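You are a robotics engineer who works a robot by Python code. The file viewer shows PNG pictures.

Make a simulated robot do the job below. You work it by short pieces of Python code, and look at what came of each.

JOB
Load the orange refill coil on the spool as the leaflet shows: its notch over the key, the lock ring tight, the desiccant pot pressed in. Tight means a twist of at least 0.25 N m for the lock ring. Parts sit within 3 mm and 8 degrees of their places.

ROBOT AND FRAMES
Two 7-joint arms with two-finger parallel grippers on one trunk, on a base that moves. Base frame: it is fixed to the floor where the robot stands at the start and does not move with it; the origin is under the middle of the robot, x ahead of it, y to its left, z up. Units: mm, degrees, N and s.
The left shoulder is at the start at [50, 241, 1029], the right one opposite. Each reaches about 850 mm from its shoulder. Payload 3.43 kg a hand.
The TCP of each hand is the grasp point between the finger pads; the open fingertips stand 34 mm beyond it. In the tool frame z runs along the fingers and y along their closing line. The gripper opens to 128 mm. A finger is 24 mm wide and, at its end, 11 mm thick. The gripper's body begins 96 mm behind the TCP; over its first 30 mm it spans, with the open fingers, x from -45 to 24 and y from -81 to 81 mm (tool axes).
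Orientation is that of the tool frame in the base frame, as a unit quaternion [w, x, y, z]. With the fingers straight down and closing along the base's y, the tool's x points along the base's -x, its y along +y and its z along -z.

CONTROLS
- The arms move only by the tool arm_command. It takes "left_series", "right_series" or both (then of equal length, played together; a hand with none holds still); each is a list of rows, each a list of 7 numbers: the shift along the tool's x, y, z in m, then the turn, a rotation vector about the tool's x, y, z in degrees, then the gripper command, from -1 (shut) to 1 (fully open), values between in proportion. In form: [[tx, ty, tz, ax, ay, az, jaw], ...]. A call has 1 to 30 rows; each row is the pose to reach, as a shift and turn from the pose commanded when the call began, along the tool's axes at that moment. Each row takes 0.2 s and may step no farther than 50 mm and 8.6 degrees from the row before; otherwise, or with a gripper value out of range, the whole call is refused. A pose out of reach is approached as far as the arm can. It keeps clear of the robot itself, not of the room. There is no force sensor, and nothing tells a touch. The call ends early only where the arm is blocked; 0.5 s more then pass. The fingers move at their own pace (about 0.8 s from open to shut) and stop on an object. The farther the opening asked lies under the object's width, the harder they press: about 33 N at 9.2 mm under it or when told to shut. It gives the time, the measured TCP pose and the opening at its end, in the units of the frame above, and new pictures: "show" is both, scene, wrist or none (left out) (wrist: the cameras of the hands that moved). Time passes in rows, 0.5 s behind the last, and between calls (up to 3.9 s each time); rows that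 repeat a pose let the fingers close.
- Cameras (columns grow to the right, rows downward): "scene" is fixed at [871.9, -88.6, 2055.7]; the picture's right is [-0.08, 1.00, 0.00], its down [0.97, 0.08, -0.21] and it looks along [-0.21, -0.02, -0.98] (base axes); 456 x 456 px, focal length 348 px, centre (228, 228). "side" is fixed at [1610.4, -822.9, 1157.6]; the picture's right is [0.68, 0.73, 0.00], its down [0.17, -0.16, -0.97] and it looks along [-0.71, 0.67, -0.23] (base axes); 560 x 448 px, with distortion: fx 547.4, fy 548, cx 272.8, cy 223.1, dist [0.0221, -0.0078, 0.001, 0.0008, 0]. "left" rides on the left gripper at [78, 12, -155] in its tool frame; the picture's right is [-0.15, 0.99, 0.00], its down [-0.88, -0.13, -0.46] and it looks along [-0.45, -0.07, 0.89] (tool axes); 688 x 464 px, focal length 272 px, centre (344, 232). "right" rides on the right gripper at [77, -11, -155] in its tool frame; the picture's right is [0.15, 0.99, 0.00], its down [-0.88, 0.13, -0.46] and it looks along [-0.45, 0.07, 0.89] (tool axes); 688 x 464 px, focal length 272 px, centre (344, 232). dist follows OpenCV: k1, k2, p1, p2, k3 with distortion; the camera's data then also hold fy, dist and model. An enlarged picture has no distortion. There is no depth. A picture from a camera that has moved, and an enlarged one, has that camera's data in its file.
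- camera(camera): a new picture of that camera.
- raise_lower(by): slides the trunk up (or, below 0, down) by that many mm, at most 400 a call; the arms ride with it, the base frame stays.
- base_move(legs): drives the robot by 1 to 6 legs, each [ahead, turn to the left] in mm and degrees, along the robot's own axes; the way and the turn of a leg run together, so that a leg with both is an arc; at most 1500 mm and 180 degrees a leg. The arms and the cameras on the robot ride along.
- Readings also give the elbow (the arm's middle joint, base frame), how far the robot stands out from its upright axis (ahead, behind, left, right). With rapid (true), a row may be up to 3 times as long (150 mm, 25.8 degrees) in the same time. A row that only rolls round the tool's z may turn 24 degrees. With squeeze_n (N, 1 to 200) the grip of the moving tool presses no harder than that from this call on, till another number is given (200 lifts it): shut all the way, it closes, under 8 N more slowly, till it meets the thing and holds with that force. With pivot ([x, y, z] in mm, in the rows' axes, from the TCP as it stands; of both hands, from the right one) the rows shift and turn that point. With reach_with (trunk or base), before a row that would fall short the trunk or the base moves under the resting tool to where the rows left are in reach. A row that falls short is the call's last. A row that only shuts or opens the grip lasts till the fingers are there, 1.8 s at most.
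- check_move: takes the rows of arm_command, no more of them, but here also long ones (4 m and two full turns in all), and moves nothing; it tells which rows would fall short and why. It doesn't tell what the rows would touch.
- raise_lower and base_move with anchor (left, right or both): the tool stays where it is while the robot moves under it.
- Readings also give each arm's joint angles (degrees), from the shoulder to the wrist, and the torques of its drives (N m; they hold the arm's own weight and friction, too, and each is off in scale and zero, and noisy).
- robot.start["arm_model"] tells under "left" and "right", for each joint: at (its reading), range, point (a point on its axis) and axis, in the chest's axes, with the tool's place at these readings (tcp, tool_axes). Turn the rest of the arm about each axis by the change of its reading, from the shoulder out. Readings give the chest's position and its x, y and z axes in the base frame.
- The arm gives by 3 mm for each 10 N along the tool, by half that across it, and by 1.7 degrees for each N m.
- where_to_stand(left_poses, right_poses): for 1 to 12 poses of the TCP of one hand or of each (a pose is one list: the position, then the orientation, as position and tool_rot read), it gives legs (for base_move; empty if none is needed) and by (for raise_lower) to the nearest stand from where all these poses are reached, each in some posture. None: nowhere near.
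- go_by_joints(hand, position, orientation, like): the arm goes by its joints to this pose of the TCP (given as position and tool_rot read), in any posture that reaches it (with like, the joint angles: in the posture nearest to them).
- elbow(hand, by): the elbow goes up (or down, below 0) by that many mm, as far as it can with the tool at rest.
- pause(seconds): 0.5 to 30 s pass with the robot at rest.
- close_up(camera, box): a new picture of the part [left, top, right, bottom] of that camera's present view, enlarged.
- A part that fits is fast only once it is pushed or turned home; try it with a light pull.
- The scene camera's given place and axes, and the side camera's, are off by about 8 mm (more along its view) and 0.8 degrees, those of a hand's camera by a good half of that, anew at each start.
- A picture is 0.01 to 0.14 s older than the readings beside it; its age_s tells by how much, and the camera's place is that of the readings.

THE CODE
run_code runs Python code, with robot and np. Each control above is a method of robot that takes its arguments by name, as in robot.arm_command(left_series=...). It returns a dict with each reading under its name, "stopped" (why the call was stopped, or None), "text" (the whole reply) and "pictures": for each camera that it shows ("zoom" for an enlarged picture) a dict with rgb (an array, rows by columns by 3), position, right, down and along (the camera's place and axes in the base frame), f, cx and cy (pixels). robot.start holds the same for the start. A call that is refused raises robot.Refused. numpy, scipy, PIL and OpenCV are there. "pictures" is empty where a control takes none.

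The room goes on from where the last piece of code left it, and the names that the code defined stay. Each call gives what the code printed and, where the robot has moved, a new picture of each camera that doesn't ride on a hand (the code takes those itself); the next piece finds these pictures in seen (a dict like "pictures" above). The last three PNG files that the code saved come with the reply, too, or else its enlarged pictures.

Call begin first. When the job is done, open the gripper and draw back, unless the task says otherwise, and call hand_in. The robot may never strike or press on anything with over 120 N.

Request:
begin()

```text
The code runs in /workdir/runs/start0.
time_s: 0.0
left_position: [316.7, 194.8, 1173.8]
left_tool_rot: [0.0, 0.0, 1.0, -0.001]
left_grip_width: 127.9
left_joint angles: [-16.1, 146.7, 61.7, 87.4, -32.1, 111.7, -130.2]
left_joint torques: [6.18, 3.22, 2.44, -4.8, 0.1, -0.13, -0.02]
left_elbow: [133.8, 397.7, 1284.5]
right_position: [353.0, -119.4, 1123.3]
right_tool_rot: [0.0, 0.001, 1.0, 0.0]
right_grip_width: 128.3
right_joint angles: [131.9, 27.7, -82.2, 88.3, -50.2, 115.2, -107.3]
right_joint torques: [10.44, 0.12, 4.17, -3.29, 0.04, 0.07, 0.02]
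right_elbow: [256.4, -366.6, 1216.8]
trunk travel left (down, up): [-200.0, 201.0]
robot x, y, heading: [0.3, -0.7, -0.1]
stands out: [399.0, 280.0, 470.0, 432.0]
chest position: [-0.5, 0.1, 1028.9]
chest axes: [[1.0, 0.0, 0.0], [0.0, 1.0, 0.0], [0.0, 0.0, 1.0]]
at 0 s; pictures: scene, side
```

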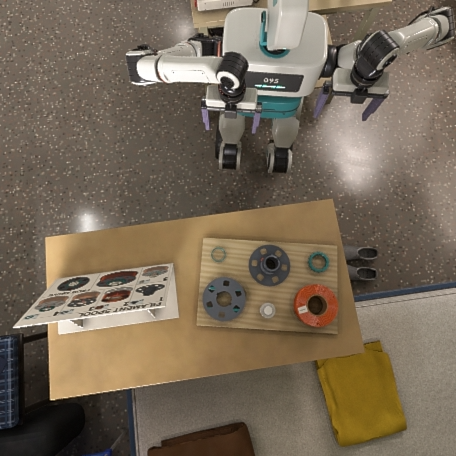

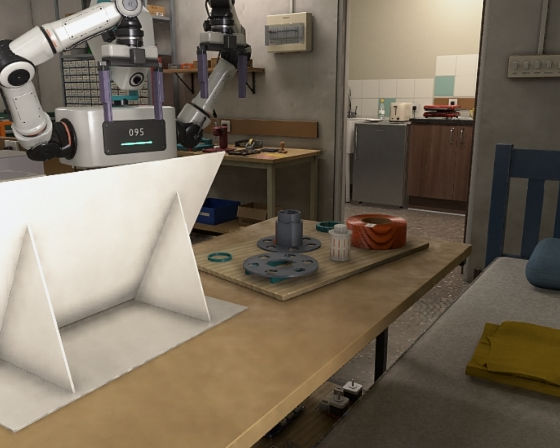

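```python
from PIL import Image
import json
def sv(p,name):
    Image.fromarray(p['rgb']).save(name)
r=robot.close_up(camera='scene',box=[5,245,185,345]); sv(r['pictures']['zoom'],'a.png'); print(r['text'])
r=robot.close_up(camera='scene',box=[190,225,350,345]); sv(r['pictures']['zoom'],'b.png')
r=robot.close_up(camera='side',box=[190,190,430,310]); sv(r['pictures']['zoom'],'c.png')
print(robot.start.keys()); print(robot.start['arm_model'])
```

```text
2.53 times; it has an f, cx and cy of its own
dict_keys(['stopped', 'text', 'time_s', 'left_position', 'left_tool_rot', 'left_grip_width', 'left_joint angles', 'left_joint torques', 'left_elbow', 'right_position', 'right_tool_rot', 'right_grip_width', 'right_joint angles', 'right_joint torques', 'right_elbow', 'trunk travel left (down, up)', 'robot x, y, heading', 'stands out', 'chest position', 'chest axes', 'pictures', 'arm_model'])
{'left': {'at': [-16.07, 146.68, 61.71, 87.36, -32.13, 111.71, -130.16], 'range': [[-66.0, 170.0], [-23.0, 147.0], [-147.0, 147.0], [2.0, 144.0], [-164.0, 164.0], [-115.0, 115.0], [-172.0, 172.0]], 'point': [[50.0, 176.8, 0.0], [50.0, 241.2, 0.0], [71.5, 292.2, 74.7], [133.5, 396.7, 255.6], [195.1, 340.3, 306.9], [317.4, 195.5, 382.4], [317.4, 195.5, 327.4]], 'axis': [[0.0, -1.0, 0.0], [0.9609, 0.0, -0.2768], [-0.2313, -0.5494, -0.8029], [0.7741, 0.396, -0.4939], [-0.5993, 0.7098, -0.3703], [0.764, 0.6452, 0.0002], [-0.0004, 0.0001, 1.0]], 'slides': [False, False, False, False, False, False, False], 'tcp': [317.4, 195.4, 146.4], 'tool_axes': [[-1.0, -0.0004, -0.0004], [-0.0004, 1.0, -0.0001], [0.0004, -0.0001, -1.0]]}, 'right': {'at': [131.89, 27.68, -82.17, 88.31, -50.17, 115.16, -107.32], 'range': [[-66.0, 170.0], [-23.0, 147.0], [-147.0, 147.0], [2.0, 144.0], [-164.0, 164.0], [-115.0, 115.0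], [-172.0, 172.0]], 'point': [[50.0, -176.7, 0.0], [50.0, -241.1, 0.0], [111.3, -284.3, 55.0], [259.4, -367.6, 191.5], [298.4, -294.5, 244.0], [353.7, -118.4, 330.9], [353.7, -118.4, 275.9]], 'axis': [[0.0, -1.0, 0.0], [0.6678, 0.0, -0.7444], [0.6592, -0.4645, 0.5913], [-0.7086, -0.1207, 0.6952], [0.2709, 0.8632, 0.426], [-0.9542, 0.2992, 0.0005], [-0.0002, 0.001, -1.0]], 'slides': [False, False, False, False, False, False, False], 'tcp': [353.6, -118.2, 94.9], 'tool_axes': [[-1.0, 0.0015, 0.0002], [0.0015, 1.0, 0.001], [-0.0002, 0.001, -1.0]]}}
at 0 s; pictures: a.png, b.png, c.png
```

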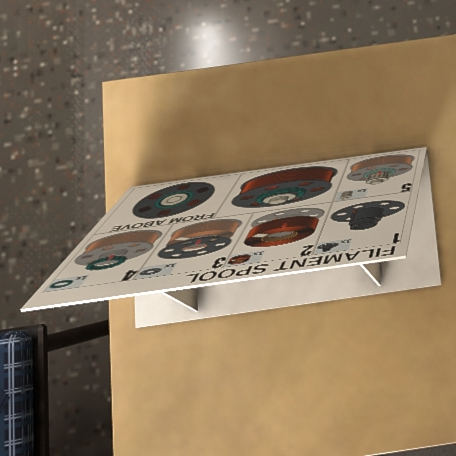

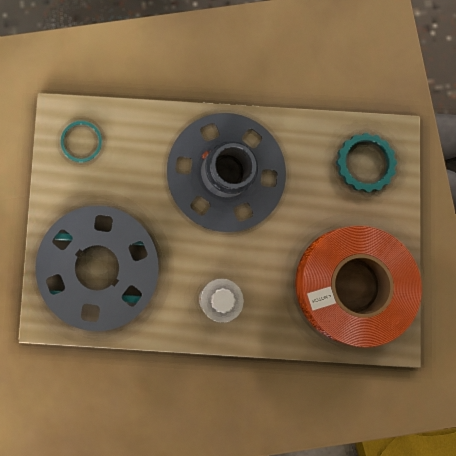

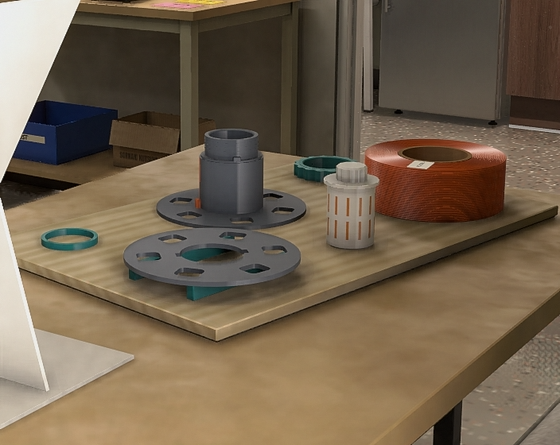

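```python
import cv2
from scipy.spatial.transform import Rotation as Rot
def ray(p,u,v):
    if 'dist' in p and p.get('dist') is not None:
        K=np.array([[p['f'],0,p['cx']],[0,p.get('fy',p['f']),p['cy']],[0,0,1]])
        x,y=cv2.undistortPoints(np.array([[[u,v]]],float),K,np.array(p['dist']))[0,0]
    else:
        x=(u-p['cx'])/p['f']; y=(v-p['cy'])/p.get('fy',p['f'])
    d=np.array(p['right'])*x+np.array(p['down'])*y+np.array(p['along'])
    return np.array(p['position'],float),d/np.linalg.norm(d)
def onz(p,u,v,z):
    o,d=ray(p,u,v); return o+d*(z-o[2])/d[2]
def tri(obs):
    A=np.zeros((3,3));b=np.zeros(3)
    for p,u,v in obs:
        o,d=ray(p,u,v);M=np.eye(3)-np.outer(d,d);A+=M;b+=M@o
    x=np.linalg.solve(A,b)
    return x,[round(float(np.linalg.norm(np.cross(x-ray(p,u,v)[0],ray(p,u,v)[1]))),1) for p,u,v in obs]
def proj(p,X):
    X=np.array(X,float)-np.array(p['position'])
    z=X@np.array(p['along'])
    return np.stack([p['cx']+p['f']*(X@np.array(p['right']))/z,p['cy']+p.get('fy',p['f'])*(X@np.array(p['down']))/z],-1)
S=robot.start['pictures']
for k in S: print(k,{a:b for a,b in S[k].items() if a!='rgb'})
zs=robot.close_up(camera='scene',box=[190,225,350,345])['pictures']['zoom']
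zd=robot.close_up(camera='side',box=[190,190,430,310])['pictures']['zoom']
print({a:b for a,b in zs.items() if a!='rgb'},zs['rgb'].shape)
print('hubtop',tri([(zs,233,163),(zd,231,134)]))
print('pot',tri([(zs,223,299),(zd,351,166)]))
print('coil',tri([(zs,361,286),(zd,436,153)]))
print('ring thin',tri([(zs,81,141),(zd,69,236)]))
print('lock',tri([(zs,367,161),(zd,326,163)]))
print('flange',tri([(zs,97,267),(zd,212,254)]))
print('board corner',tri([(zs,19,342),(zd,217,328)]))
for c in ['left','right']:
    p=robot.camera(camera=c)['pictures'][c]; sv(p,c+'.png'); print({a:b for a,b in p.items() if a!='rgb'})
```

```text
scene {'position': array([ 871.9,  -88.6, 2055.7]), 'right': array([-0.0817,  0.9967,  0.    ]), 'down': array([ 0.9745,  0.0799, -0.2095]), 'along': array([-0.2088, -0.0171, -0.9778]), 'f': 347.7, 'cx': 228.0, 'cy': 228.0, 'age_s': 0.045}
right {'position': array([ 275.5, -129.4, 1278. ]), 'right': array([-0.1455,  0.9893,  0.0022]), 'down': array([0.8804, 0.1285, 0.4564]), 'along': array([ 0.4513,  0.0684, -0.8898]), 'f': 271.5, 'cx': 344.0, 'cy': 232.0, 'age_s': 0.036}
left {'position': array([ 239.7,  207.9, 1329.9]), 'right': array([ 1.458e-01,  9.893e-01, -5.000e-04]), 'down': array([ 0.8799, -0.1295,  0.4571]), 'along': array([ 0.4522, -0.0671, -0.8894]), 'f': 271.5, 'cx': 344.0, 'cy': 232.0, 'age_s': 0.033}
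side {'position': array([1610.4, -822.9, 1157.6]), 'right': array([0.684 , 0.7295, 0.    ]), 'down': array([ 0.1705, -0.1599, -0.9723]), 'along': array([-0.7092,  0.6651, -0.2338]), 'f': 547.4, 'cx': 272.8, 'cy': 223.1, 'fy': 548.0, 'dist': array([ 0.0221, -0.0078,  0.001 ,  0.0008,  0.    ]), 'model': 'radial', 'age_s': 0.027}
{'position': array([ 871.9,  -88.6, 2055.7]), 'right': array([-0.0817,  0.9967,  0.    ]), 'down': array([ 0.9745,  0.0799, -0.2095]), 'along': array([-0.2088, -0.0171, -0.9778]), 'f': 991.0, 'cx': 108.3, 'cy': 65.5, 'age_s': 0.045} (456, 456, 3)
hubtop (array([729.79647455,  49.73554403, 886.05084651]), [3.2, 3.2])
pot (array([886.9651745 ,  47.03654285, 881.78518135]), [2.8, 2.8])
coil (array([859.97399382, 210.60760155, 862.72569314]), [3.8, 3.8])
ring thin (array([ 707.62623206, -135.44846134,  814.24256769]), [1.6, 1.6])
lock (array([705.68669304, 222.96356853, 823.2315568 ]), [2.7, 2.7])
flange (array([ 861.62902639, -101.84469459,  825.3542501 ]), [2.1, 2.1])
board corner (array([ 957.99270088, -189.14519288,  808.40234793]), [1.8, 1.8])
{'position': array([ 239.7,  207.9, 1329.9]), 'right': array([ 1.458e-01,  9.893e-01, -5.000e-04]), 'down': array([ 0.8799, -0.1295,  0.4571]), 'along': array([ 0.4522, -0.0671, -0.8894]), 'f': 271.5, 'cx': 344.0, 'cy': 232.0, 'age_s': 0.033}
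{'position': array([ 275.5, -129.4, 1278. ]), 'right': array([-0.1455,  0.9893,  0.0022]), 'down': array([0.8804, 0.1285, 0.4564]), 'along': array([ 0.4513,  0.0684, -0.8898]), 'f': 271.5, 'cx': 344.0, 'cy': 232.0, 'age_s': 0.036}
at 0 s; pictures: left.png, right.png
```

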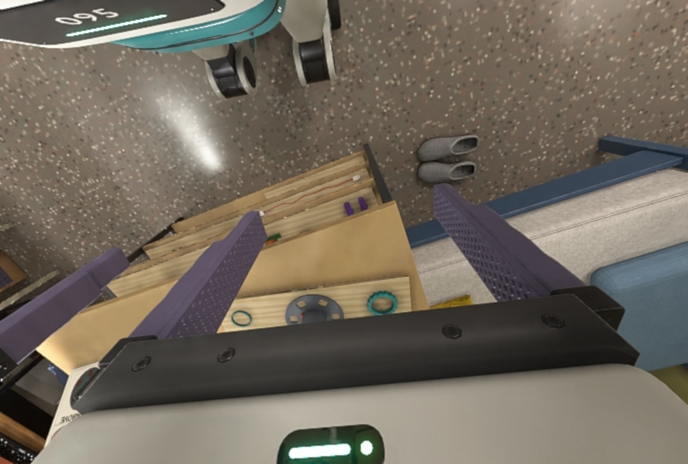

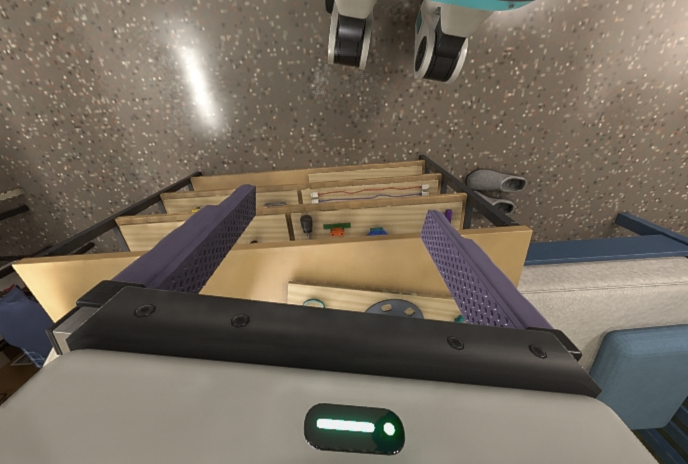

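```python
def q2R(q): return Rot.from_quat([q[1],q[2],q[3],q[0]]).as_matrix()
def R2q(R):
    q=Rot.from_matrix(R).as_quat(); return [float(q[3]),float(q[0]),float(q[1]),float(q[2])]
def Rz(a): return Rot.from_euler('z',a,degrees=True).as_matrix()
def Ry(a): return Rot.from_euler('y',a,degrees=True).as_matrix()
def Rx(a): return Rot.from_euler('x',a,degrees=True).as_matrix()
R0=np.diag([-1.,1,-1])
def ori(yaw=0,pitch=0): return Rz(yaw)@Ry(-pitch)@R0   # pitch>0: fingers tilt ahead
ST={'last':robot.start}
CMD={}; JAW={'left':1.0,'right':1.0}
def meas(h,r=None):
    r=r or ST['last']; return np.array(r[h+'_position'],float),q2R(r[h+'_tool_rot'])
def sync(h=None):
    for k in ([h] if h else ['left','right']): CMD[k]=meas(k)
sync()
def upd(r):
    if 'left_position' in r: ST['last']=r
    return r
def rel(h,P,R,jaw,base=None):
    p0,Rc=base or CMD[h]
    t=Rc.T@(np.array(P,float)-p0)/1000
    a=Rot.from_matrix(Rc.T@R).as_rotvec(degrees=True)
    return [float(x) for x in list(t)+list(a)+[jaw]]
def path(p0,Ra,P,R,step=40,astep=7.5):
    P=np.array(P,float)
    rv=Rot.from_matrix(Ra.T@R).as_rotvec()
    n=max(1,int(np.ceil(max(np.linalg.norm(P-p0)/step,np.degrees(np.linalg.norm(rv))/astep))))
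    return [(p0+(P-p0)*i/n,Ra@Rot.from_rotvec(rv*i/n).as_matrix()) for i in range(1,n+1)]
def info(h):
    r=ST['last'];p,R=meas(h)
    e=Rot.from_matrix(R@CMD[h][1].T).as_rotvec(degrees=True)
    print(h,'t',r['time_s'],'pos',p,'err',np.round(p-CMD[h][0],1),'rerr',np.round(e,1),'w',r[h+'_grip_width'],'q',r[h+'_joint angles'],'stop',r['stopped'])
def play(h,poses,jaw=None,quiet=False,**kw):
    if jaw is not None: JAW[h]=jaw
    for i in range(0,len(poses),30):
        ch=poses[i:i+30]
        rows=[rel(h,P,R,JAW[h]) for P,R in ch]
        r=upd(robot.arm_command(**{h+'_series':rows},**kw))
        CMD[h]=(np.array(ch[-1][0],float),ch[-1][1])
        if r['stopped']:
            print('STOPPED',r['text'][:900]); info(h); sync(h); return r
    if not quiet: info(h)
    return r
def mv(h,P=None,R=None,jaw=None,step=40,astep=7.5,hold=0,**kw):
    p0,Ra=CMD[h]
    if P is None:P=p0
    if R is None:R=Ra
    ps=path(p0,Ra,P,R,step,astep); ps+= [ps[-1]]*hold
    return play(h,ps,jaw,**kw)
def chk(h,P,R):
    r=robot.check_move(**{h+'_series':[rel(h,P,R,JAW[h])]}); print(r['text']); return r
def cam(c,name=None):
    p=robot.camera(camera=c)['pictures'][c]
    if name: sv(p,name)
    return p
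def zoom(c,box,name=None):
    p=robot.close_up(camera=c,box=[int(b) for b in box])['pictures']['zoom']
    if name: sv(p,name)
    return p
sc=S['scene']
for uv in [(46,237),(332,199),(363,352),(51,399),(172,264),(58,279)]: print(uv,onz(sc,*uv,792))
print(tri([(sc,165,306),(S['side'],224,152)]))
print(tri([(S['left'],232,80),(S['right'],349,50)]),tri([(S['left'],315,70),(S['right'],443,65)]))
chk('right',[480,-330,1120],ori(-10,55))
```

```text
(46, 237) [ 690.92127227 -778.45758153  792.        ]
(332, 199) [458.02693744 272.42853666 792.        ]
(363, 352) [1000.38618842  389.71364686  792.        ]
(51, 399) [1236.74893616 -655.87343065  792.        ]
(172, 264) [ 752.11078926 -302.72191968  792.        ]
(58, 279) [ 839.42595475 -705.95220405  792.        ]
(array([ 895.84890714, -263.11075556, 1060.53607546]), [0.1, 0.1])
(array([ 161.49027825, -129.5728957 ,  368.03161851]), [6.3, 6.3]) (array([168.97439341, 131.86009538, 405.21604959]), [0.4, 0.4])
every row is in reach
at 0 s; pictures: scene, side
```

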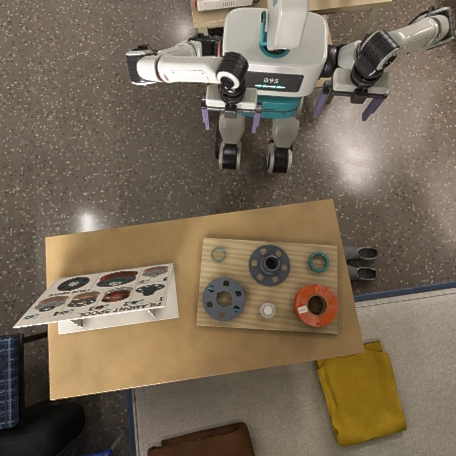

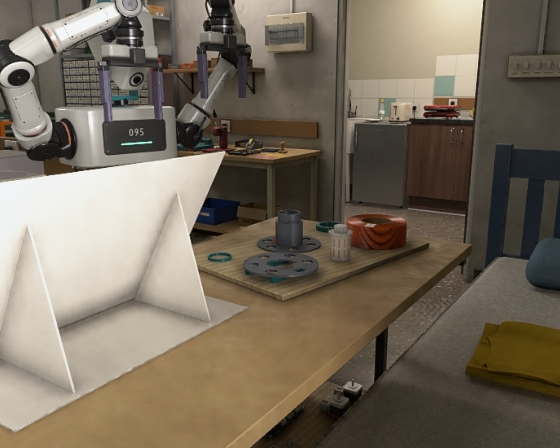

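```python
mv('right',[560,-400,1100],ori(-5,60))
p=cam('right','a.png')
```

```text
right t 2.3 pos [ 561.6 -398.3 1101.2] err [1.6 1.7 1.2] rerr [-0.1 -0.2  0.2] w 128.3 q [129.7, 74.4, -99.4, 108.8, -109.3, 67.5, -137.8] stop None
at 2 s; pictures: scene, side, a.png
```

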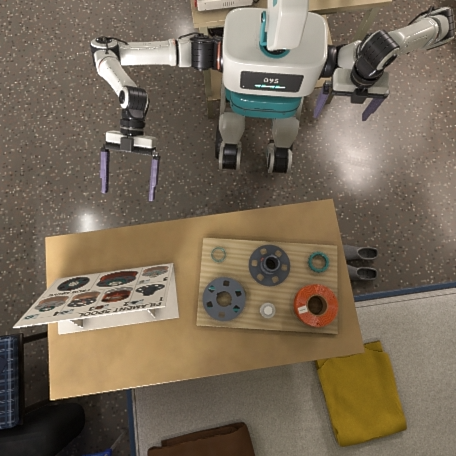

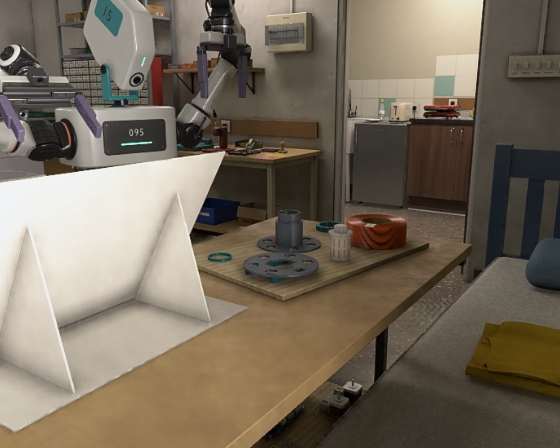

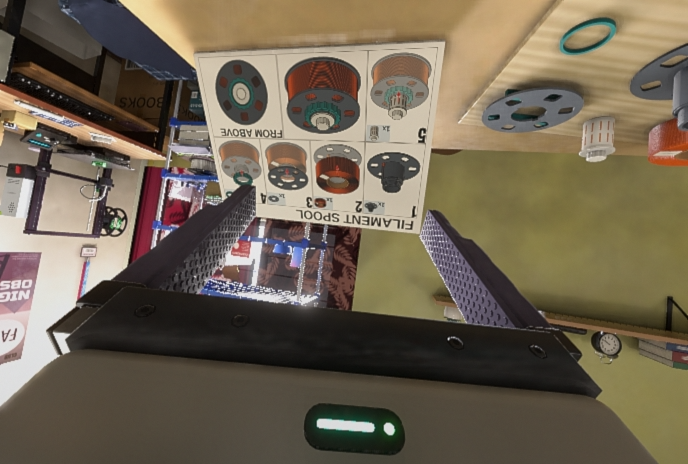

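```python
mv('right',[630,-450,1110],ori(-5,60))
p=cam('right')
def zr(c,box,name):
    p=zoom(c,box); Image.fromarray(p['rgb'][::-1,::-1]).save(name); return p
Image.fromarray(p['rgb'][::-1,::-1]).save('a.png')
zr('right',[190,0,500,215],'b.png');
```

```text
right t 3.4 pos [ 631.2 -449.1 1109.5] err [ 1.2  0.9 -0.5] rerr [-0.   0.1  0.2] w 128.3 q [126.4, 66.8, -101.6, 87.7, -103.8, 58.6, -150.5] stop None
at 3 s; pictures: scene, side, a.png, b.png
```

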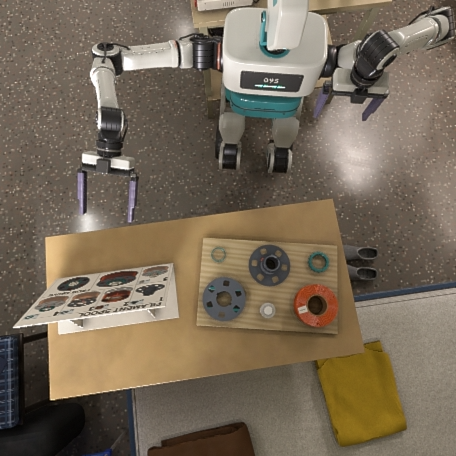

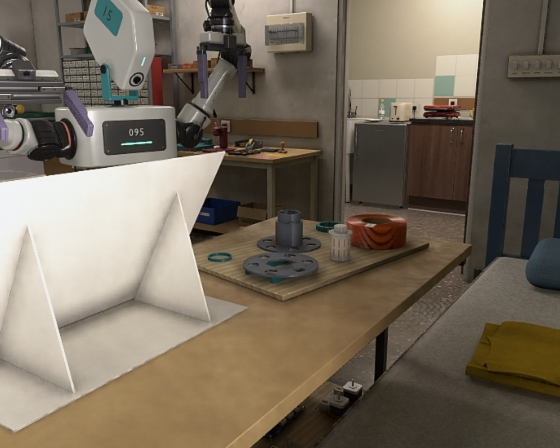

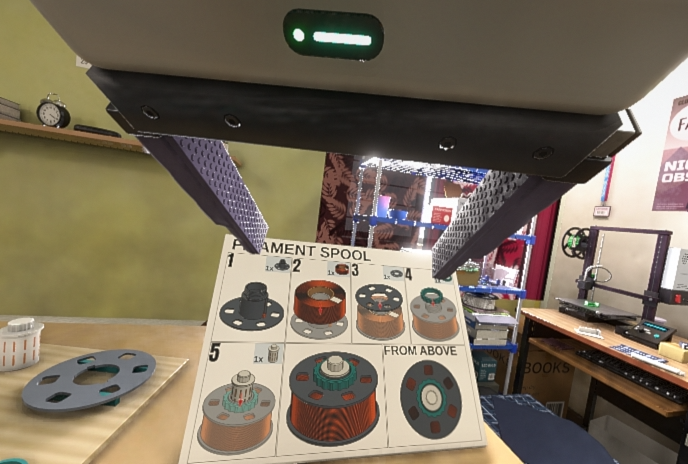

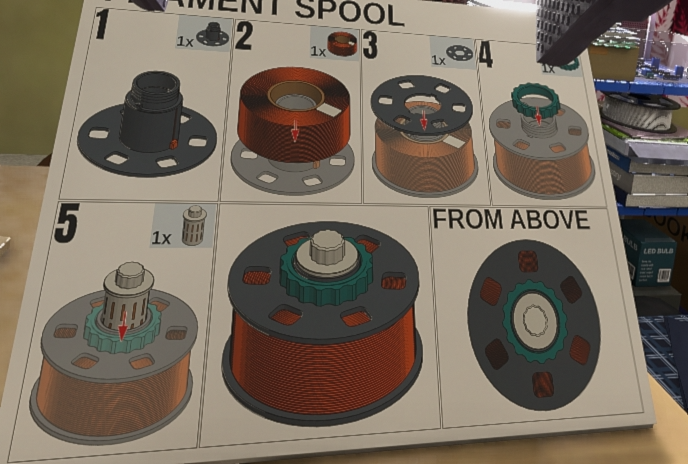

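```python
zr('right',[330,115,480,215],'a.png');
zr('right',[215,110,345,205],'b.png');
zr('right',[290,0,500,125],'c.png');
```

```text
at 3 s; pictures: a.png, b.png, c.png
```

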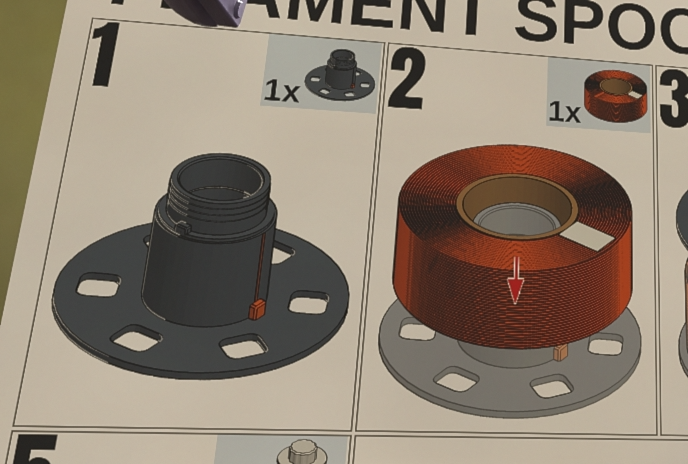

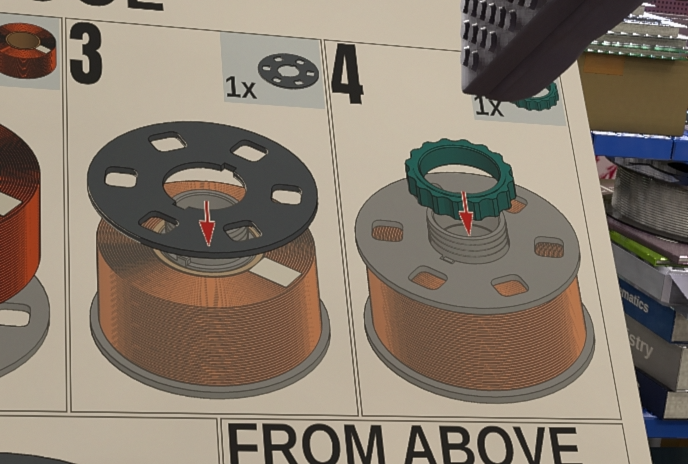

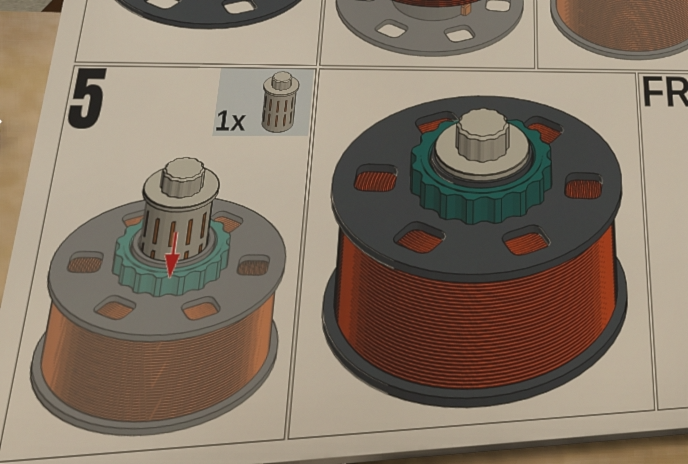

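```python
mv('right',[400,-330,1080],ori(0,0))
print(ST['last']['stands out'])
p1=cam('right','a.png')
p2=cam('left')
```

```text
right t 5.7 pos [ 399.8 -328.9 1082.5] err [-0.2  1.1  2.5] rerr [-0.1  0.2  0. ] w 128.3 q [142.6, 53.2, -108.6, 89.1, -58.9, 114.8, -142.3] stop None
[448.0, 280.0, 470.0, 546.0]
at 6 s; pictures: scene, side, a.png
```

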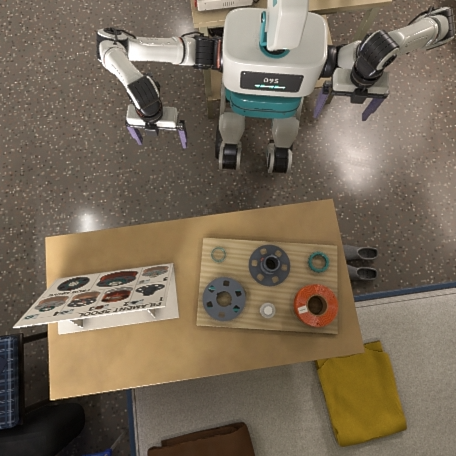

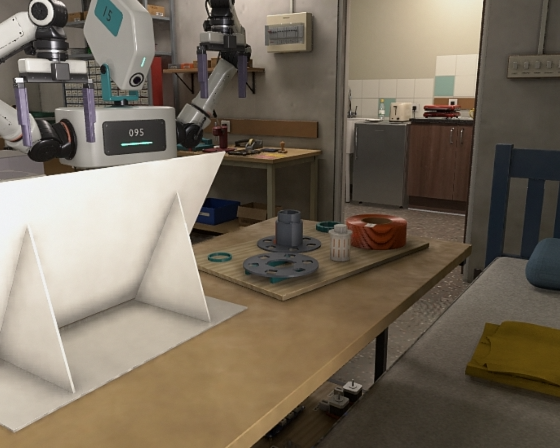

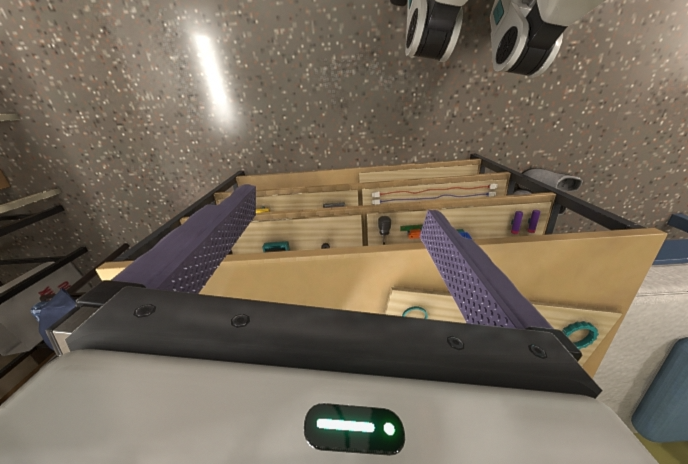

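```python
print('rknee',tri([(p1,432,59),(S['right'],348,67),(sc,229,171)]))
print('lknee',tri([(p1,527,76),(S['right'],442,82),(sc,279,174),(S['left'],313,85)]))
print('table corner',tri([(p1,665,234),(S['right'],531,231),(sc,332,199),(S['left'],397,203)]))
print('leg foot',tri([(p1,474,155),(S['right'],422,156),(S['left'],365,145)]))
print('leg foot R',tri([(p1,240,172),(S['right'],197,173)]))
print('lock',tri([(p1,580,333),(S['left'],382,302),(zs,367,161),(zd,326,163)]))
AM=robot.start['arm_model']
def fk(h,q):
    m=AM[h]; R=np.eye(3); t=np.zeros(3); pts=[]
    for i in range(7):
        a=np.array(m['axis'][i]); a=a/np.linalg.norm(a); p=np.array(m['point'][i])
        pts.append(R@p+t)
        Ri=Rot.from_rotvec(a*np.radians(q[i]-m['at'][i])).as_matrix()
        t=R@(p-Ri@p)+t; R=R@Ri
    return R@np.array(m['tcp'])+t, R@np.array(m['tool_axes']).T, pts
r=ST['last']; P,R,pts=fk('right',r['right_joint angles']); print(P+r['chest position'],R.round(3),r['right_position'],r['chest position'])
print(robot.where_to_stand(left_poses=[[860,210,850]+R2q(ori()),[730,50,950]+R2q(ori()),[887,47,880]+R2q(ori())],right_poses=[[860,-100,830]+R2q(ori()),[730,50,950]+R2q(ori())])['text'])
```

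```text
rknee (array([ 212.38651268, -128.40922529,  386.72139614]), [7.3, 3.7, 10.9])
lknee (array([213.89778482, 123.91499496, 419.24129215]), [2.0, 13.5, 16.2, 8.0])
table corner (array([462.12156787, 279.22803081, 793.05874288]), [2.9, 2.9, 8.0, 8.7])
leg foot (array([480.47978949, 274.04809386, -14.97891469]), [2.9, 2.5, 5.0])
leg foot R (array([ 713.1616896 , -770.33734178,   -3.5852788 ]), [0.8, 0.8])
lock (array([702.78214023, 228.11800283, 818.60931524]), [2.5, 4.9, 5.7, 3.7])
[ 399.82362571 -327.01917887 1081.93474787] [[-1.     0.001 -0.002]
 [ 0.001  1.    -0.002]
 [ 0.002 -0.002 -1.   ]] [399.8, -328.9, 1082.5] [0.4, 1.1, 1027.8]
legs: None
by: None
at 6 s; pictures: scene, side
```

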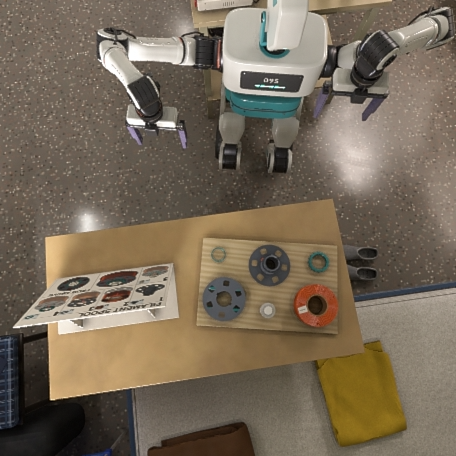

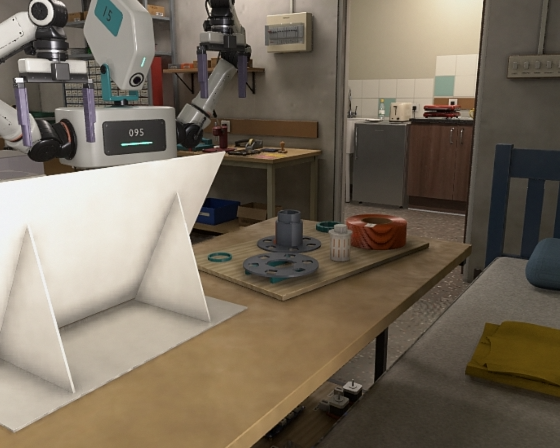

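```python
zoom('scene',[170,0,370,200],'a.png')
zc=zoom('scene',[280,268,356,344],'b.png')
zf=zoom('scene',[186,260,262,336],'c.png')
```

```text
at 6 s; pictures: a.png, b.png, c.png
```

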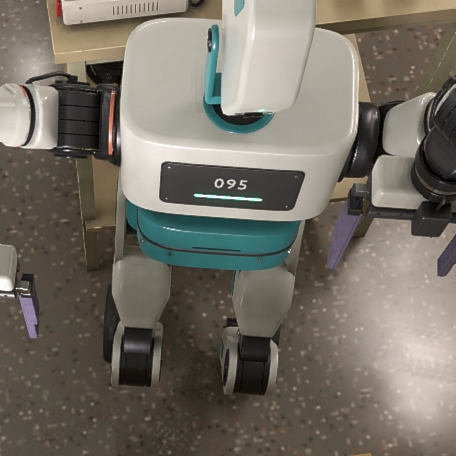

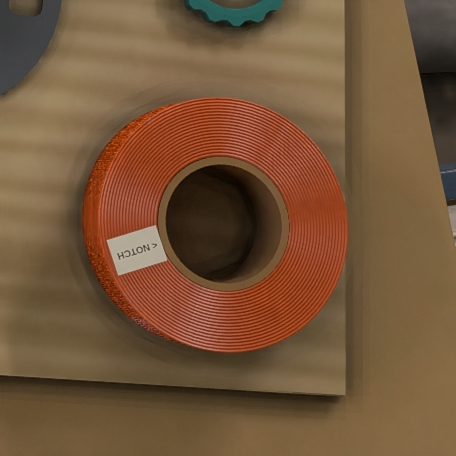

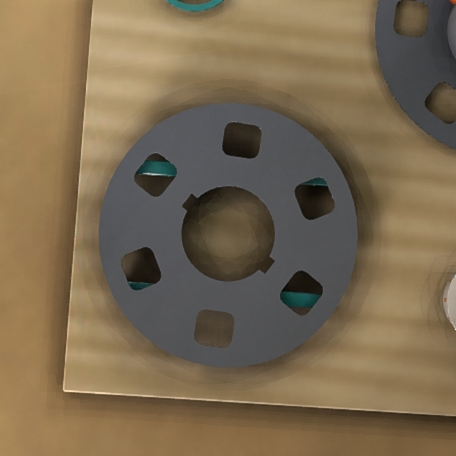

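```python
def pr():
    r=ST['last']; print({k:r[k] for k in ['time_s','robot x, y, heading','stands out','chest position','trunk travel left (down, up)','stopped']})
upd(robot.base_move(legs=[[110,0]])); pr()
upd(robot.raise_lower(by=90)); pr()
upd(robot.base_move(legs=[[0,-40],[115,0],[0,52.4]])); pr(); sync()
p1=cam('right','a.png'); p2=cam('left','b.png')
```

```text
{'time_s': 7.3, 'robot x, y, heading': [108.1, -2.1, -0.1], 'stands out': [448.0, 280.0, 470.0, 546.0], 'chest position': [109.3, 1.1, 1027.6], 'trunk travel left (down, up)': [-199.0, 202.0], 'stopped': None}
{'time_s': 9.0, 'robot x, y, heading': [108.5, -2.1, -0.1], 'stands out': [448.0, 280.0, 470.0, 546.0], 'chest position': [110.3, 0.8, 1117.0], 'trunk travel left (down, up)': [-289.0, 112.0], 'stopped': None}
{'time_s': 14.4, 'robot x, y, heading': [198.1, -76.6, 12.4], 'stands out': [448.0, 280.0, 469.0, 546.0], 'chest position': [200.6, -76.0, 1116.9], 'trunk travel left (down, up)': [-288.0, 113.0], 'stopped': None}
at 14 s; pictures: scene, side, a.png, b.png
```

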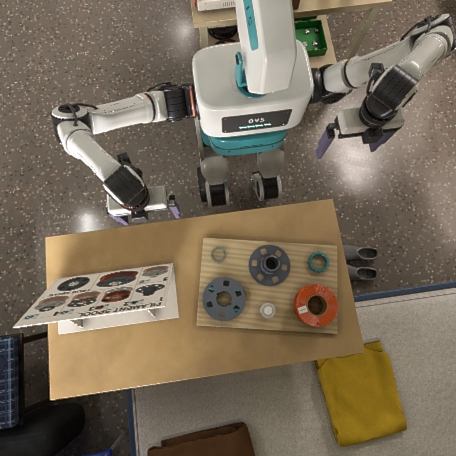

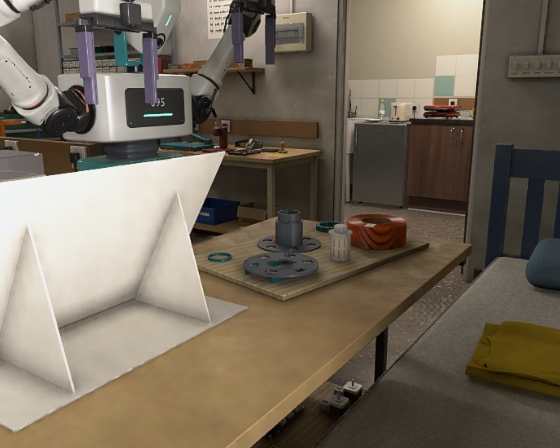

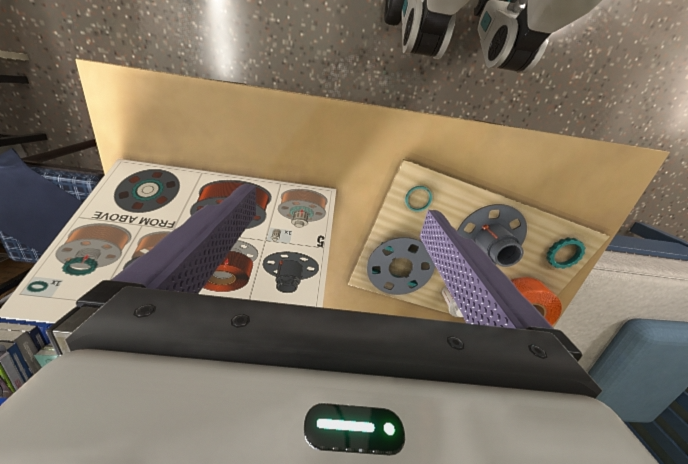

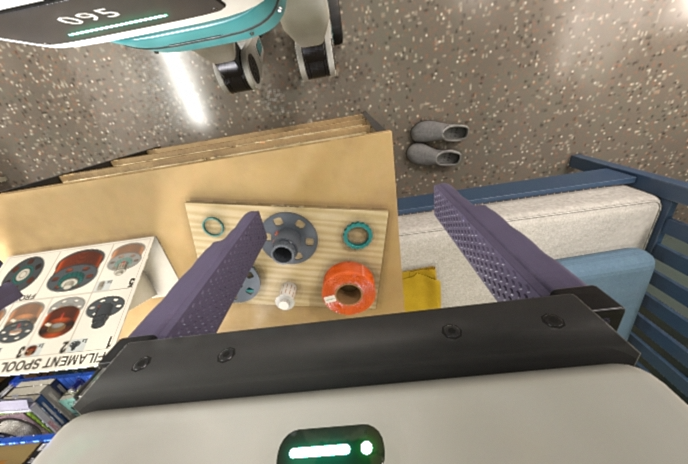

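```python
s2=seen['scene']
n=np.array([0.977,0.214,0]); 
a,e=tri([(p1,427,56),(p2,238,92),(s2,218,205)]); print('rknee',a,e,a@n)
a,e=tri([(p1,510,71),(p2,319,79),(s2,272,198)]); print('lknee',a,e,a@n)
a,e=tri([(p1,669,152),(p2,392,131),(s2,332,199)]); print('corner',a,e,a@n)
a=onz(p1,76,59,793); print(a,a@n)
print(np.array(ST['last']['chest position'])@n)
for c in ['left','right']: info(c)
```

```text
rknee [ 417.58383273 -164.37255814  439.19137771] [9.0, 6.1, 9.8] 372.8036771384434
lknee [358.69740643  91.1031368  411.90485182] [7.0, 3.7, 7.7] 369.94343735527366
corner [459.99694998 280.49898682 791.71451057] [3.7, 6.8, 8.1] 509.4438033094051
[ 698.20579196 -775.9226312   793.        ] 516.099615667666
179.7222
left t 14.4 pos [ 470.1  181.9 1265.1] err [0. 0. 0.] rerr [0. 0. 0.] w 127.9 q [-16.0, 146.9, 61.5, 86.9, -32.0, 111.8, -130.4] stop None
right t 14.4 pos [ 661.3 -312.6 1172.1] err [0. 0. 0.] rerr [0. 0. 0.] w 128.3 q [142.5, 53.0, -108.4, 88.8, -59.0, 114.9, -142.3] stop None
at 14 s; pictures: none, as the robot has not moved
```

```python
upd(robot.base_move(legs=[[85,0]])); pr(); sync()
from scipy.optimize import least_squares
def chest():
    r=ST['last']; return np.array(r['chest position'],float),np.array(r['chest axes'],float).T
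def ik(h,P,R,q0=None,ch=None,marg=4):
    c,C=ch or chest()
    Pl=C.T@(np.array(P,float)-c); Rl=C.T@R
    rg=np.array(AM[h]['range']); lo=rg[:,0]+marg; hi=rg[:,1]-marg
    q0=np.clip(np.array(q0 if q0 is not None else ST['last'][h+'_joint angles'],float),lo+1e-3,hi-1e-3)
    def f(q):
        p,Rr,_=fk(h,q)
        return np.r_[p-Pl,Rot.from_matrix(Rr@Rl.T).as_rotvec(degrees=True)*4,(q-q0)*0.003]
    s=least_squares(f,q0,bounds=(lo,hi),max_nfev=60)
    return s.x.round(0),round(float(np.linalg.norm(s.fun[:6])),1)
for yaw in [-90,-60,-30,0,30,60,90,120,180]:
    print(yaw,'L',ik('left',[730,50,960],ori(yaw)),'R',ik('right',[730,50,960],ori(yaw)))
```

```text
{'time_s': 17.9, 'robot x, y, heading': [249.2, -67.3, 12.2], 'stands out': [448.0, 280.0, 469.0, 546.0], 'chest position': [247.5, -65.5, 1116.9], 'trunk travel left (down, up)': [-288.0, 113.0], 'stopped': "stopped in leg 1: the robot was blocked (the scanner: something stands in the base's way); the commanded pose is now the measured one"}
-90 L (array([ -62.,  143.,   67.,  128., -103.,   55., -168.]), 163.7) R (array([ 122.,   -1., -124.,   72.,  -47.,   73.,  -22.]), 0.0)
-60 L (array([ -62.,  143.,   71.,  115.,  -81.,   62., -168.]), 120.6) R (array([ 119.,    1., -119.,   72.,  -52.,   76.,  -50.]), 0.0)
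-30 L (array([ -62.,  143.,   70.,  108.,  -71.,   62., -156.]), 111.1) R (array([ 116.,    3., -115.,   72.,  -57.,   78.,  -78.]), 0.0)
0 L (array([ -62.,  143.,   70.,  108.,  -71.,   62., -126.]), 111.1) R (array([ 114.,    4., -111.,   72.,  -61.,   81., -107.]), 0.0)
30 L (array([-62., 143.,  70., 108., -71.,  62., -96.]), 111.0) R (array([ 112.,    4., -108.,   72.,  -64.,   82., -136.]), 0.0)
60 L (array([-62., 143.,  70., 108., -71.,  62., -66.]), 111.0) R (array([ 110.,    5., -105.,   72.,  -67.,   85., -165.]), 0.0)
90 L (array([-62., 143.,  70., 108., -71.,  62., -36.]), 111.0) R (array([  98.,   10.,  -87.,   89.,  -90.,   93., -168.]), 63.8)
120 L (array([-62., 143.,  70., 108., -71.,  62.,  -6.]), 111.0) R (array([ 144.,   -6., -143.,  115.,  -90.,   20., -168.]), 135.7)
180 L (array([-62., 143.,  70., 108., -71.,  62.,  54.]), 111.1) R (array([ 166.,  -19., -143.,  116., -160.,  -20., -144.]), 154.8)
at 18 s; pictures: scene, side
```

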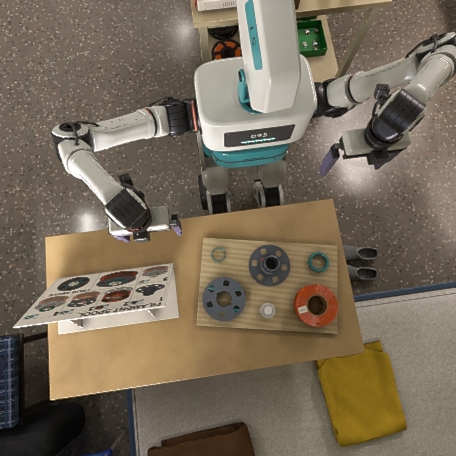

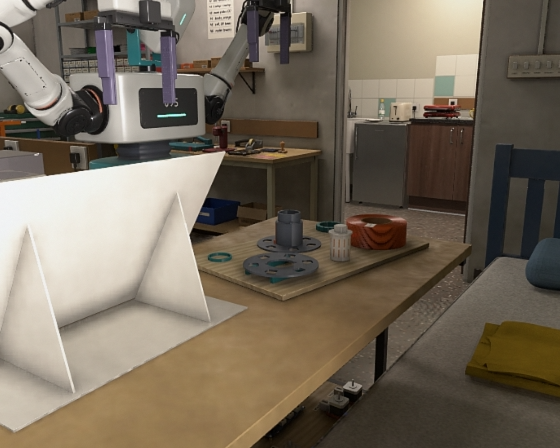

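```python
rng=np.random.default_rng(0)
def iks(h,P,R,n=25,ch=None):
    rg=np.array(AM[h]['range']); out=[]
    for i in range(n):
        q,e=ik(h,P,R,rg[:,0]+(rg[:,1]-rg[:,0])*rng.random(7),ch)
        if e<1:
            m=np.min(np.minimum(q-rg[:,0],rg[:,1]-q)); c,C=ch or chest()
            out.append((m,q,(C@fk(h,q)[2][3]+c).round(0)))
    out.sort(key=lambda a:-a[0]); return out
for o in iks('left',[700,220,1050],ori(12))[:12]: print(o)
print()
for o in iks('left',[730,50,900],ori(12))[:12]: print(o)
print()
for o in iks('right',[730,50,900],ori(12))[:12]: print(o)
```

```text
(np.float64(14.0), array([ 113.,   33.,  -94.,   82.,  -72.,  101., -130.]), array([ 457.,  382., 1221.]))
(np.float64(4.0), array([ 102.,   33.,  -77.,   82.,  -82.,  111., -128.]), array([ 471.,  386., 1178.]))
(np.float64(4.0), array([ 102.,   33.,  -76.,   82.,   97., -111.,   52.]), array([ 471.,  386., 1178.]))
(np.float64(4.0), array([ 102.,   33.,  -76.,   82.,   97., -111.,   52.]), array([ 471.,  386., 1178.]))
(np.float64(4.0), array([ 102.,   33.,  -76.,   82.,   97., -111.,   52.]), array([ 471.,  386., 1178.]))
(np.float64(4.0), array([ 102.,   33.,  -76.,   82.,   97., -111.,   52.]), array([ 471.,  386., 1178.]))

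(np.float64(32.0), array([ 104.,    9., -107.,   77.,  -73.,   79., -116.]), array([ 534.,  273., 1186.]))
(np.float64(31.0), array([ 105.,    8., -109.,   77.,  109.,  -78.,   64.]), array([ 534.,  268., 1191.]))
(np.float64(29.0), array([ 98.,  10., -98.,  77.,  99., -86.,  66.]), array([ 537.,  279., 1157.]))
(np.float64(28.0), array([ 112.,    6., -119.,   77.,  119.,  -71.,   61.]), array([ 527.,  257., 1224.]))
(np.float64(25.0), array([ 93.,  10., -91.,  77.,  94., -90.,  66.]), array([ 540.,  279., 1133.]))
(np.float64(22.0), array([ 116.,    3., -125.,   77.,  126.,  -67.,   58.]), array([ 523.,  241., 1243.]))
(np.float64(16.0), array([ 119.,    0., -131.,   77.,  -48.,   64., -125.]), array([ 520.,  225., 1256.]))
(np.float64(12.0), array([  81.,    9.,  -73.,   77., -102.,  103., -115.]), array([ 538.,  274., 1074.]))
(np.float64(4.0), array([  73.,    6.,  -61.,   77.,   66., -111.,   62.]), array([ 535.,  259., 1035.]))

(np.float64(29.0), array([  98.,    6.,  -98.,   74.,  -81.,   86., -113.]), array([ 651., -238., 1157.]))
(np.float64(27.0), array([ 108.,    4., -113.,   74.,  -66.,   76., -116.]), array([ 639., -231., 1205.]))
(np.float64(27.0), array([ 106.,    4., -110.,   74.,  111.,  -77.,   64.]), array([ 642., -230., 1196.]))
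(np.float64(16.0), array([ 119.,   -3., -131.,   74.,  -45.,   64., -125.]), array([ 611., -202., 1255.]))
(np.float64(16.0), array([ 85.,   6., -79.,  74.,  82., -99.,  67.]), array([ 653., -238., 1094.]))
(np.float64(15.0), array([  83.,    6.,  -76.,   74.,   80., -100.,   66.]), array([ 652., -238., 1084.]))
(np.float64(4.0), array([  73.,    2.,  -61.,   74.,   64., -111.,   63.]), array([ 639., -221., 1035.]))
(np.float64(4.0), array([  73.,    2.,  -61.,   74.,   64., -111.,   63.]), array([ 639., -221., 1035.]))
(np.float64(4.0), array([  73.,    2.,  -61.,   74.,   64., -111.,   63.]), array([ 639., -221., 1035.]))
(np.float64(4.0), array([  73.,    2.,  -61.,   74.,   64., -111.,   63.]), array([ 639., -221., 1035.]))
at 18 s; pictures: none, as the robot has not moved
```

```python
try:
    r=upd(robot.go_by_joints(hand='left',position=[640,260,1130],orientation=R2q(ori(12)),like=[125,40,-100,85,-60,105,-130])); print(r['text'][:300])
except robot.Refused as e: print(e)
sync('left'); info('left'); pr()
p2=cam('left','a.png')
```

```text
time_s: 23.6
left_position: [640.6, 259.5, 1130.3]
left_tool_rot: [-0.001, -0.105, 0.995, 0.0]
left_grip_width: 127.9
left_joint angles: [127.4, 41.1, -98.5, 86.0, -62.6, 108.0, -133.0]
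left_joint torques: [11.27, -2.2, 4.49, -3.07, 0.0, -0.08, -0.03]
left_elbow: [397.2, 407.8, 1266.3]
right_positio
left t 23.6 pos [ 640.6  259.5 1130.3] err [0. 0. 0.] rerr [0. 0. 0.] w 127.9 q [127.4, 41.1, -98.5, 86.0, -62.6, 108.0, -133.0] stop None
{'time_s': 23.6, 'robot x, y, heading': [249.2, -67.3, 12.2], 'stands out': [501.0, 280.0, 497.0, 546.0], 'chest position': [247.5, -65.6, 1117.3], 'trunk travel left (down, up)': [-288.0, 113.0], 'stopped': None}
at 24 s; pictures: scene, side, a.png
```

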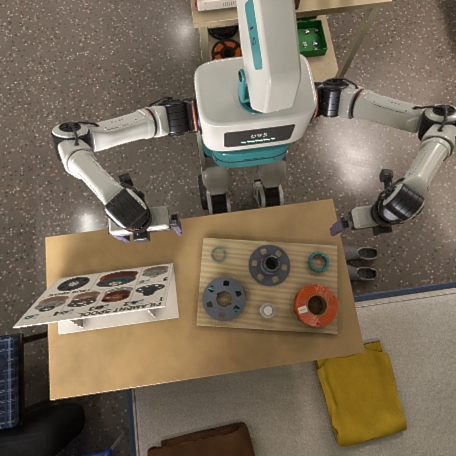

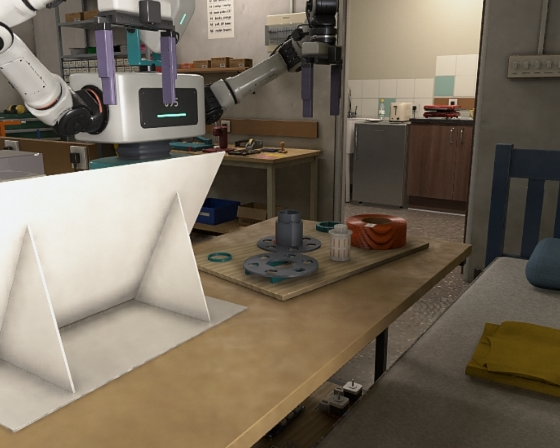

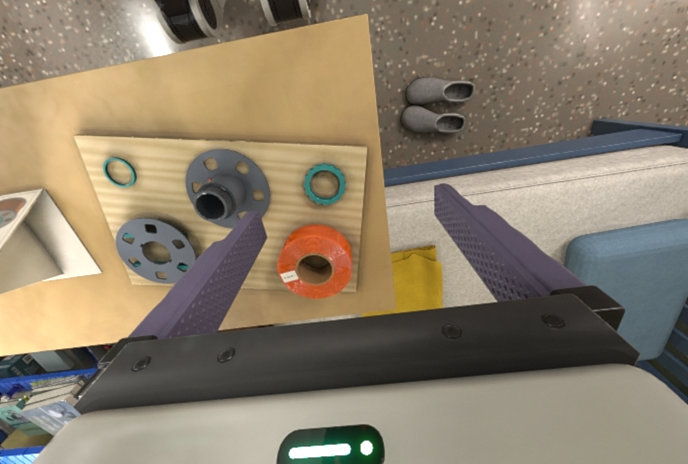

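```python
V={}
def snap(h,key,name=None):
    r=robot.camera(camera=h); p=r['pictures'][h]; p['h']=h; p['tool']=meas(h); V[key]=p
    if name: sv(p,name)
    return p
def zat(h,X,half,name=None,key=None,flip=False):
    p=cam(h); u,v=proj(p,X); H,W=p['rgb'].shape[:2]
    w=half*W/H
    u=min(max(u,w),W-w); v=min(max(v,half),H-half)
    z=zoom(h,[round(u-w),round(v-half),round(u+w),round(v+half)],name); z['h']=h
    if h in('left','right'): z['tool']=meas(h)
    if key: V[key]=z
    return z
mv('left',[740,60,980],ori(0))
snap('left','L0','a.png'); zat('left',[730,50,850],62,'b.png','L0z');
```

```text
left t 25.4 pos [738.8  59.  978.9] err [-1.2 -1.  -1.1] rerr [0.2 0.  0. ] w 127.9 q [109.5, 8.9, -101.3, 71.7, -69.3, 88.8, -131.6] stop None
at 25 s; pictures: scene, side, a.png, b.png
```

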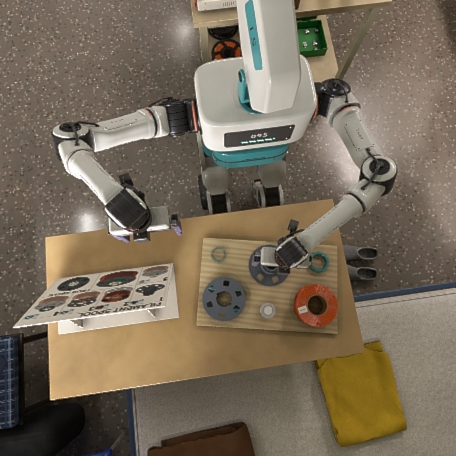

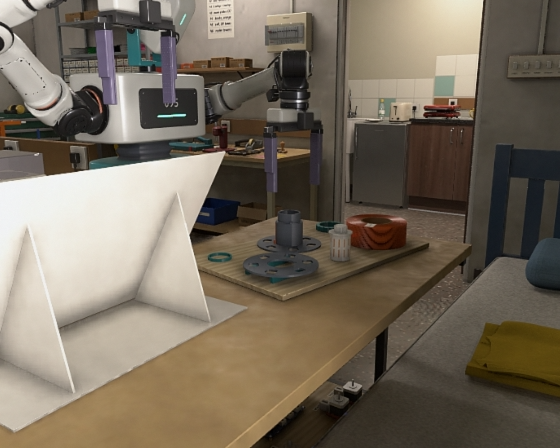

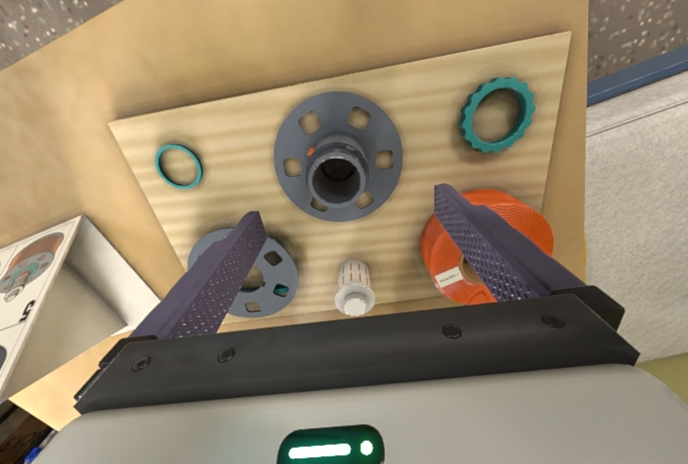

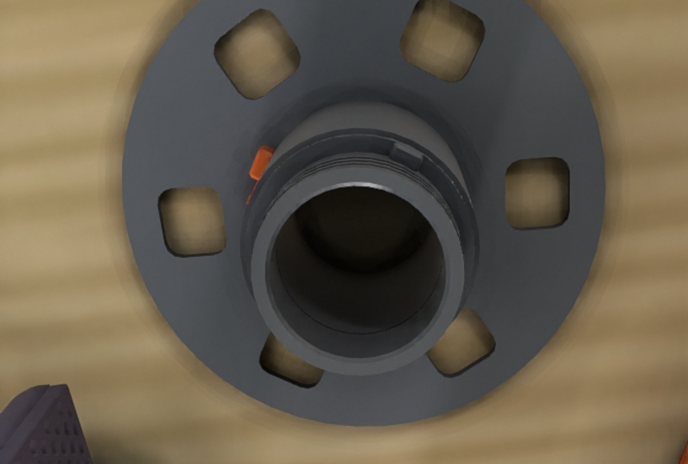

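```python
zoom('side',[250,110,370,260],'c.png')
mv('left',[730,50,975],ori(-90))
snap('left','L1'); zat('left',[730,50,840],75,'a.png','L1z');
mv('left',[730,50,975],ori(30))
snap('left','L2'); zat('left',[730,50,840],75,'b.png','L2z');
```

```text
left t 27.5 pos [734.6  54.5 976.6] err [4.6 4.5 1.6] rerr [-0.1 -0.2 44.7] w 127.9 q [93.5, 9.2, -77.9, 73.7, -90.4, 102.9, -172.5] stop None
left t 31.0 pos [732.9  54.9 977.5] err [2.9 4.9 2.5] rerr [ 0.1 -0.3 45. ] w 127.9 q [95.7, 9.7, -81.9, 74.1, -87.3, 100.2, -52.2] stop None
at 31 s; pictures: scene, side, c.png, a.png, b.png
```

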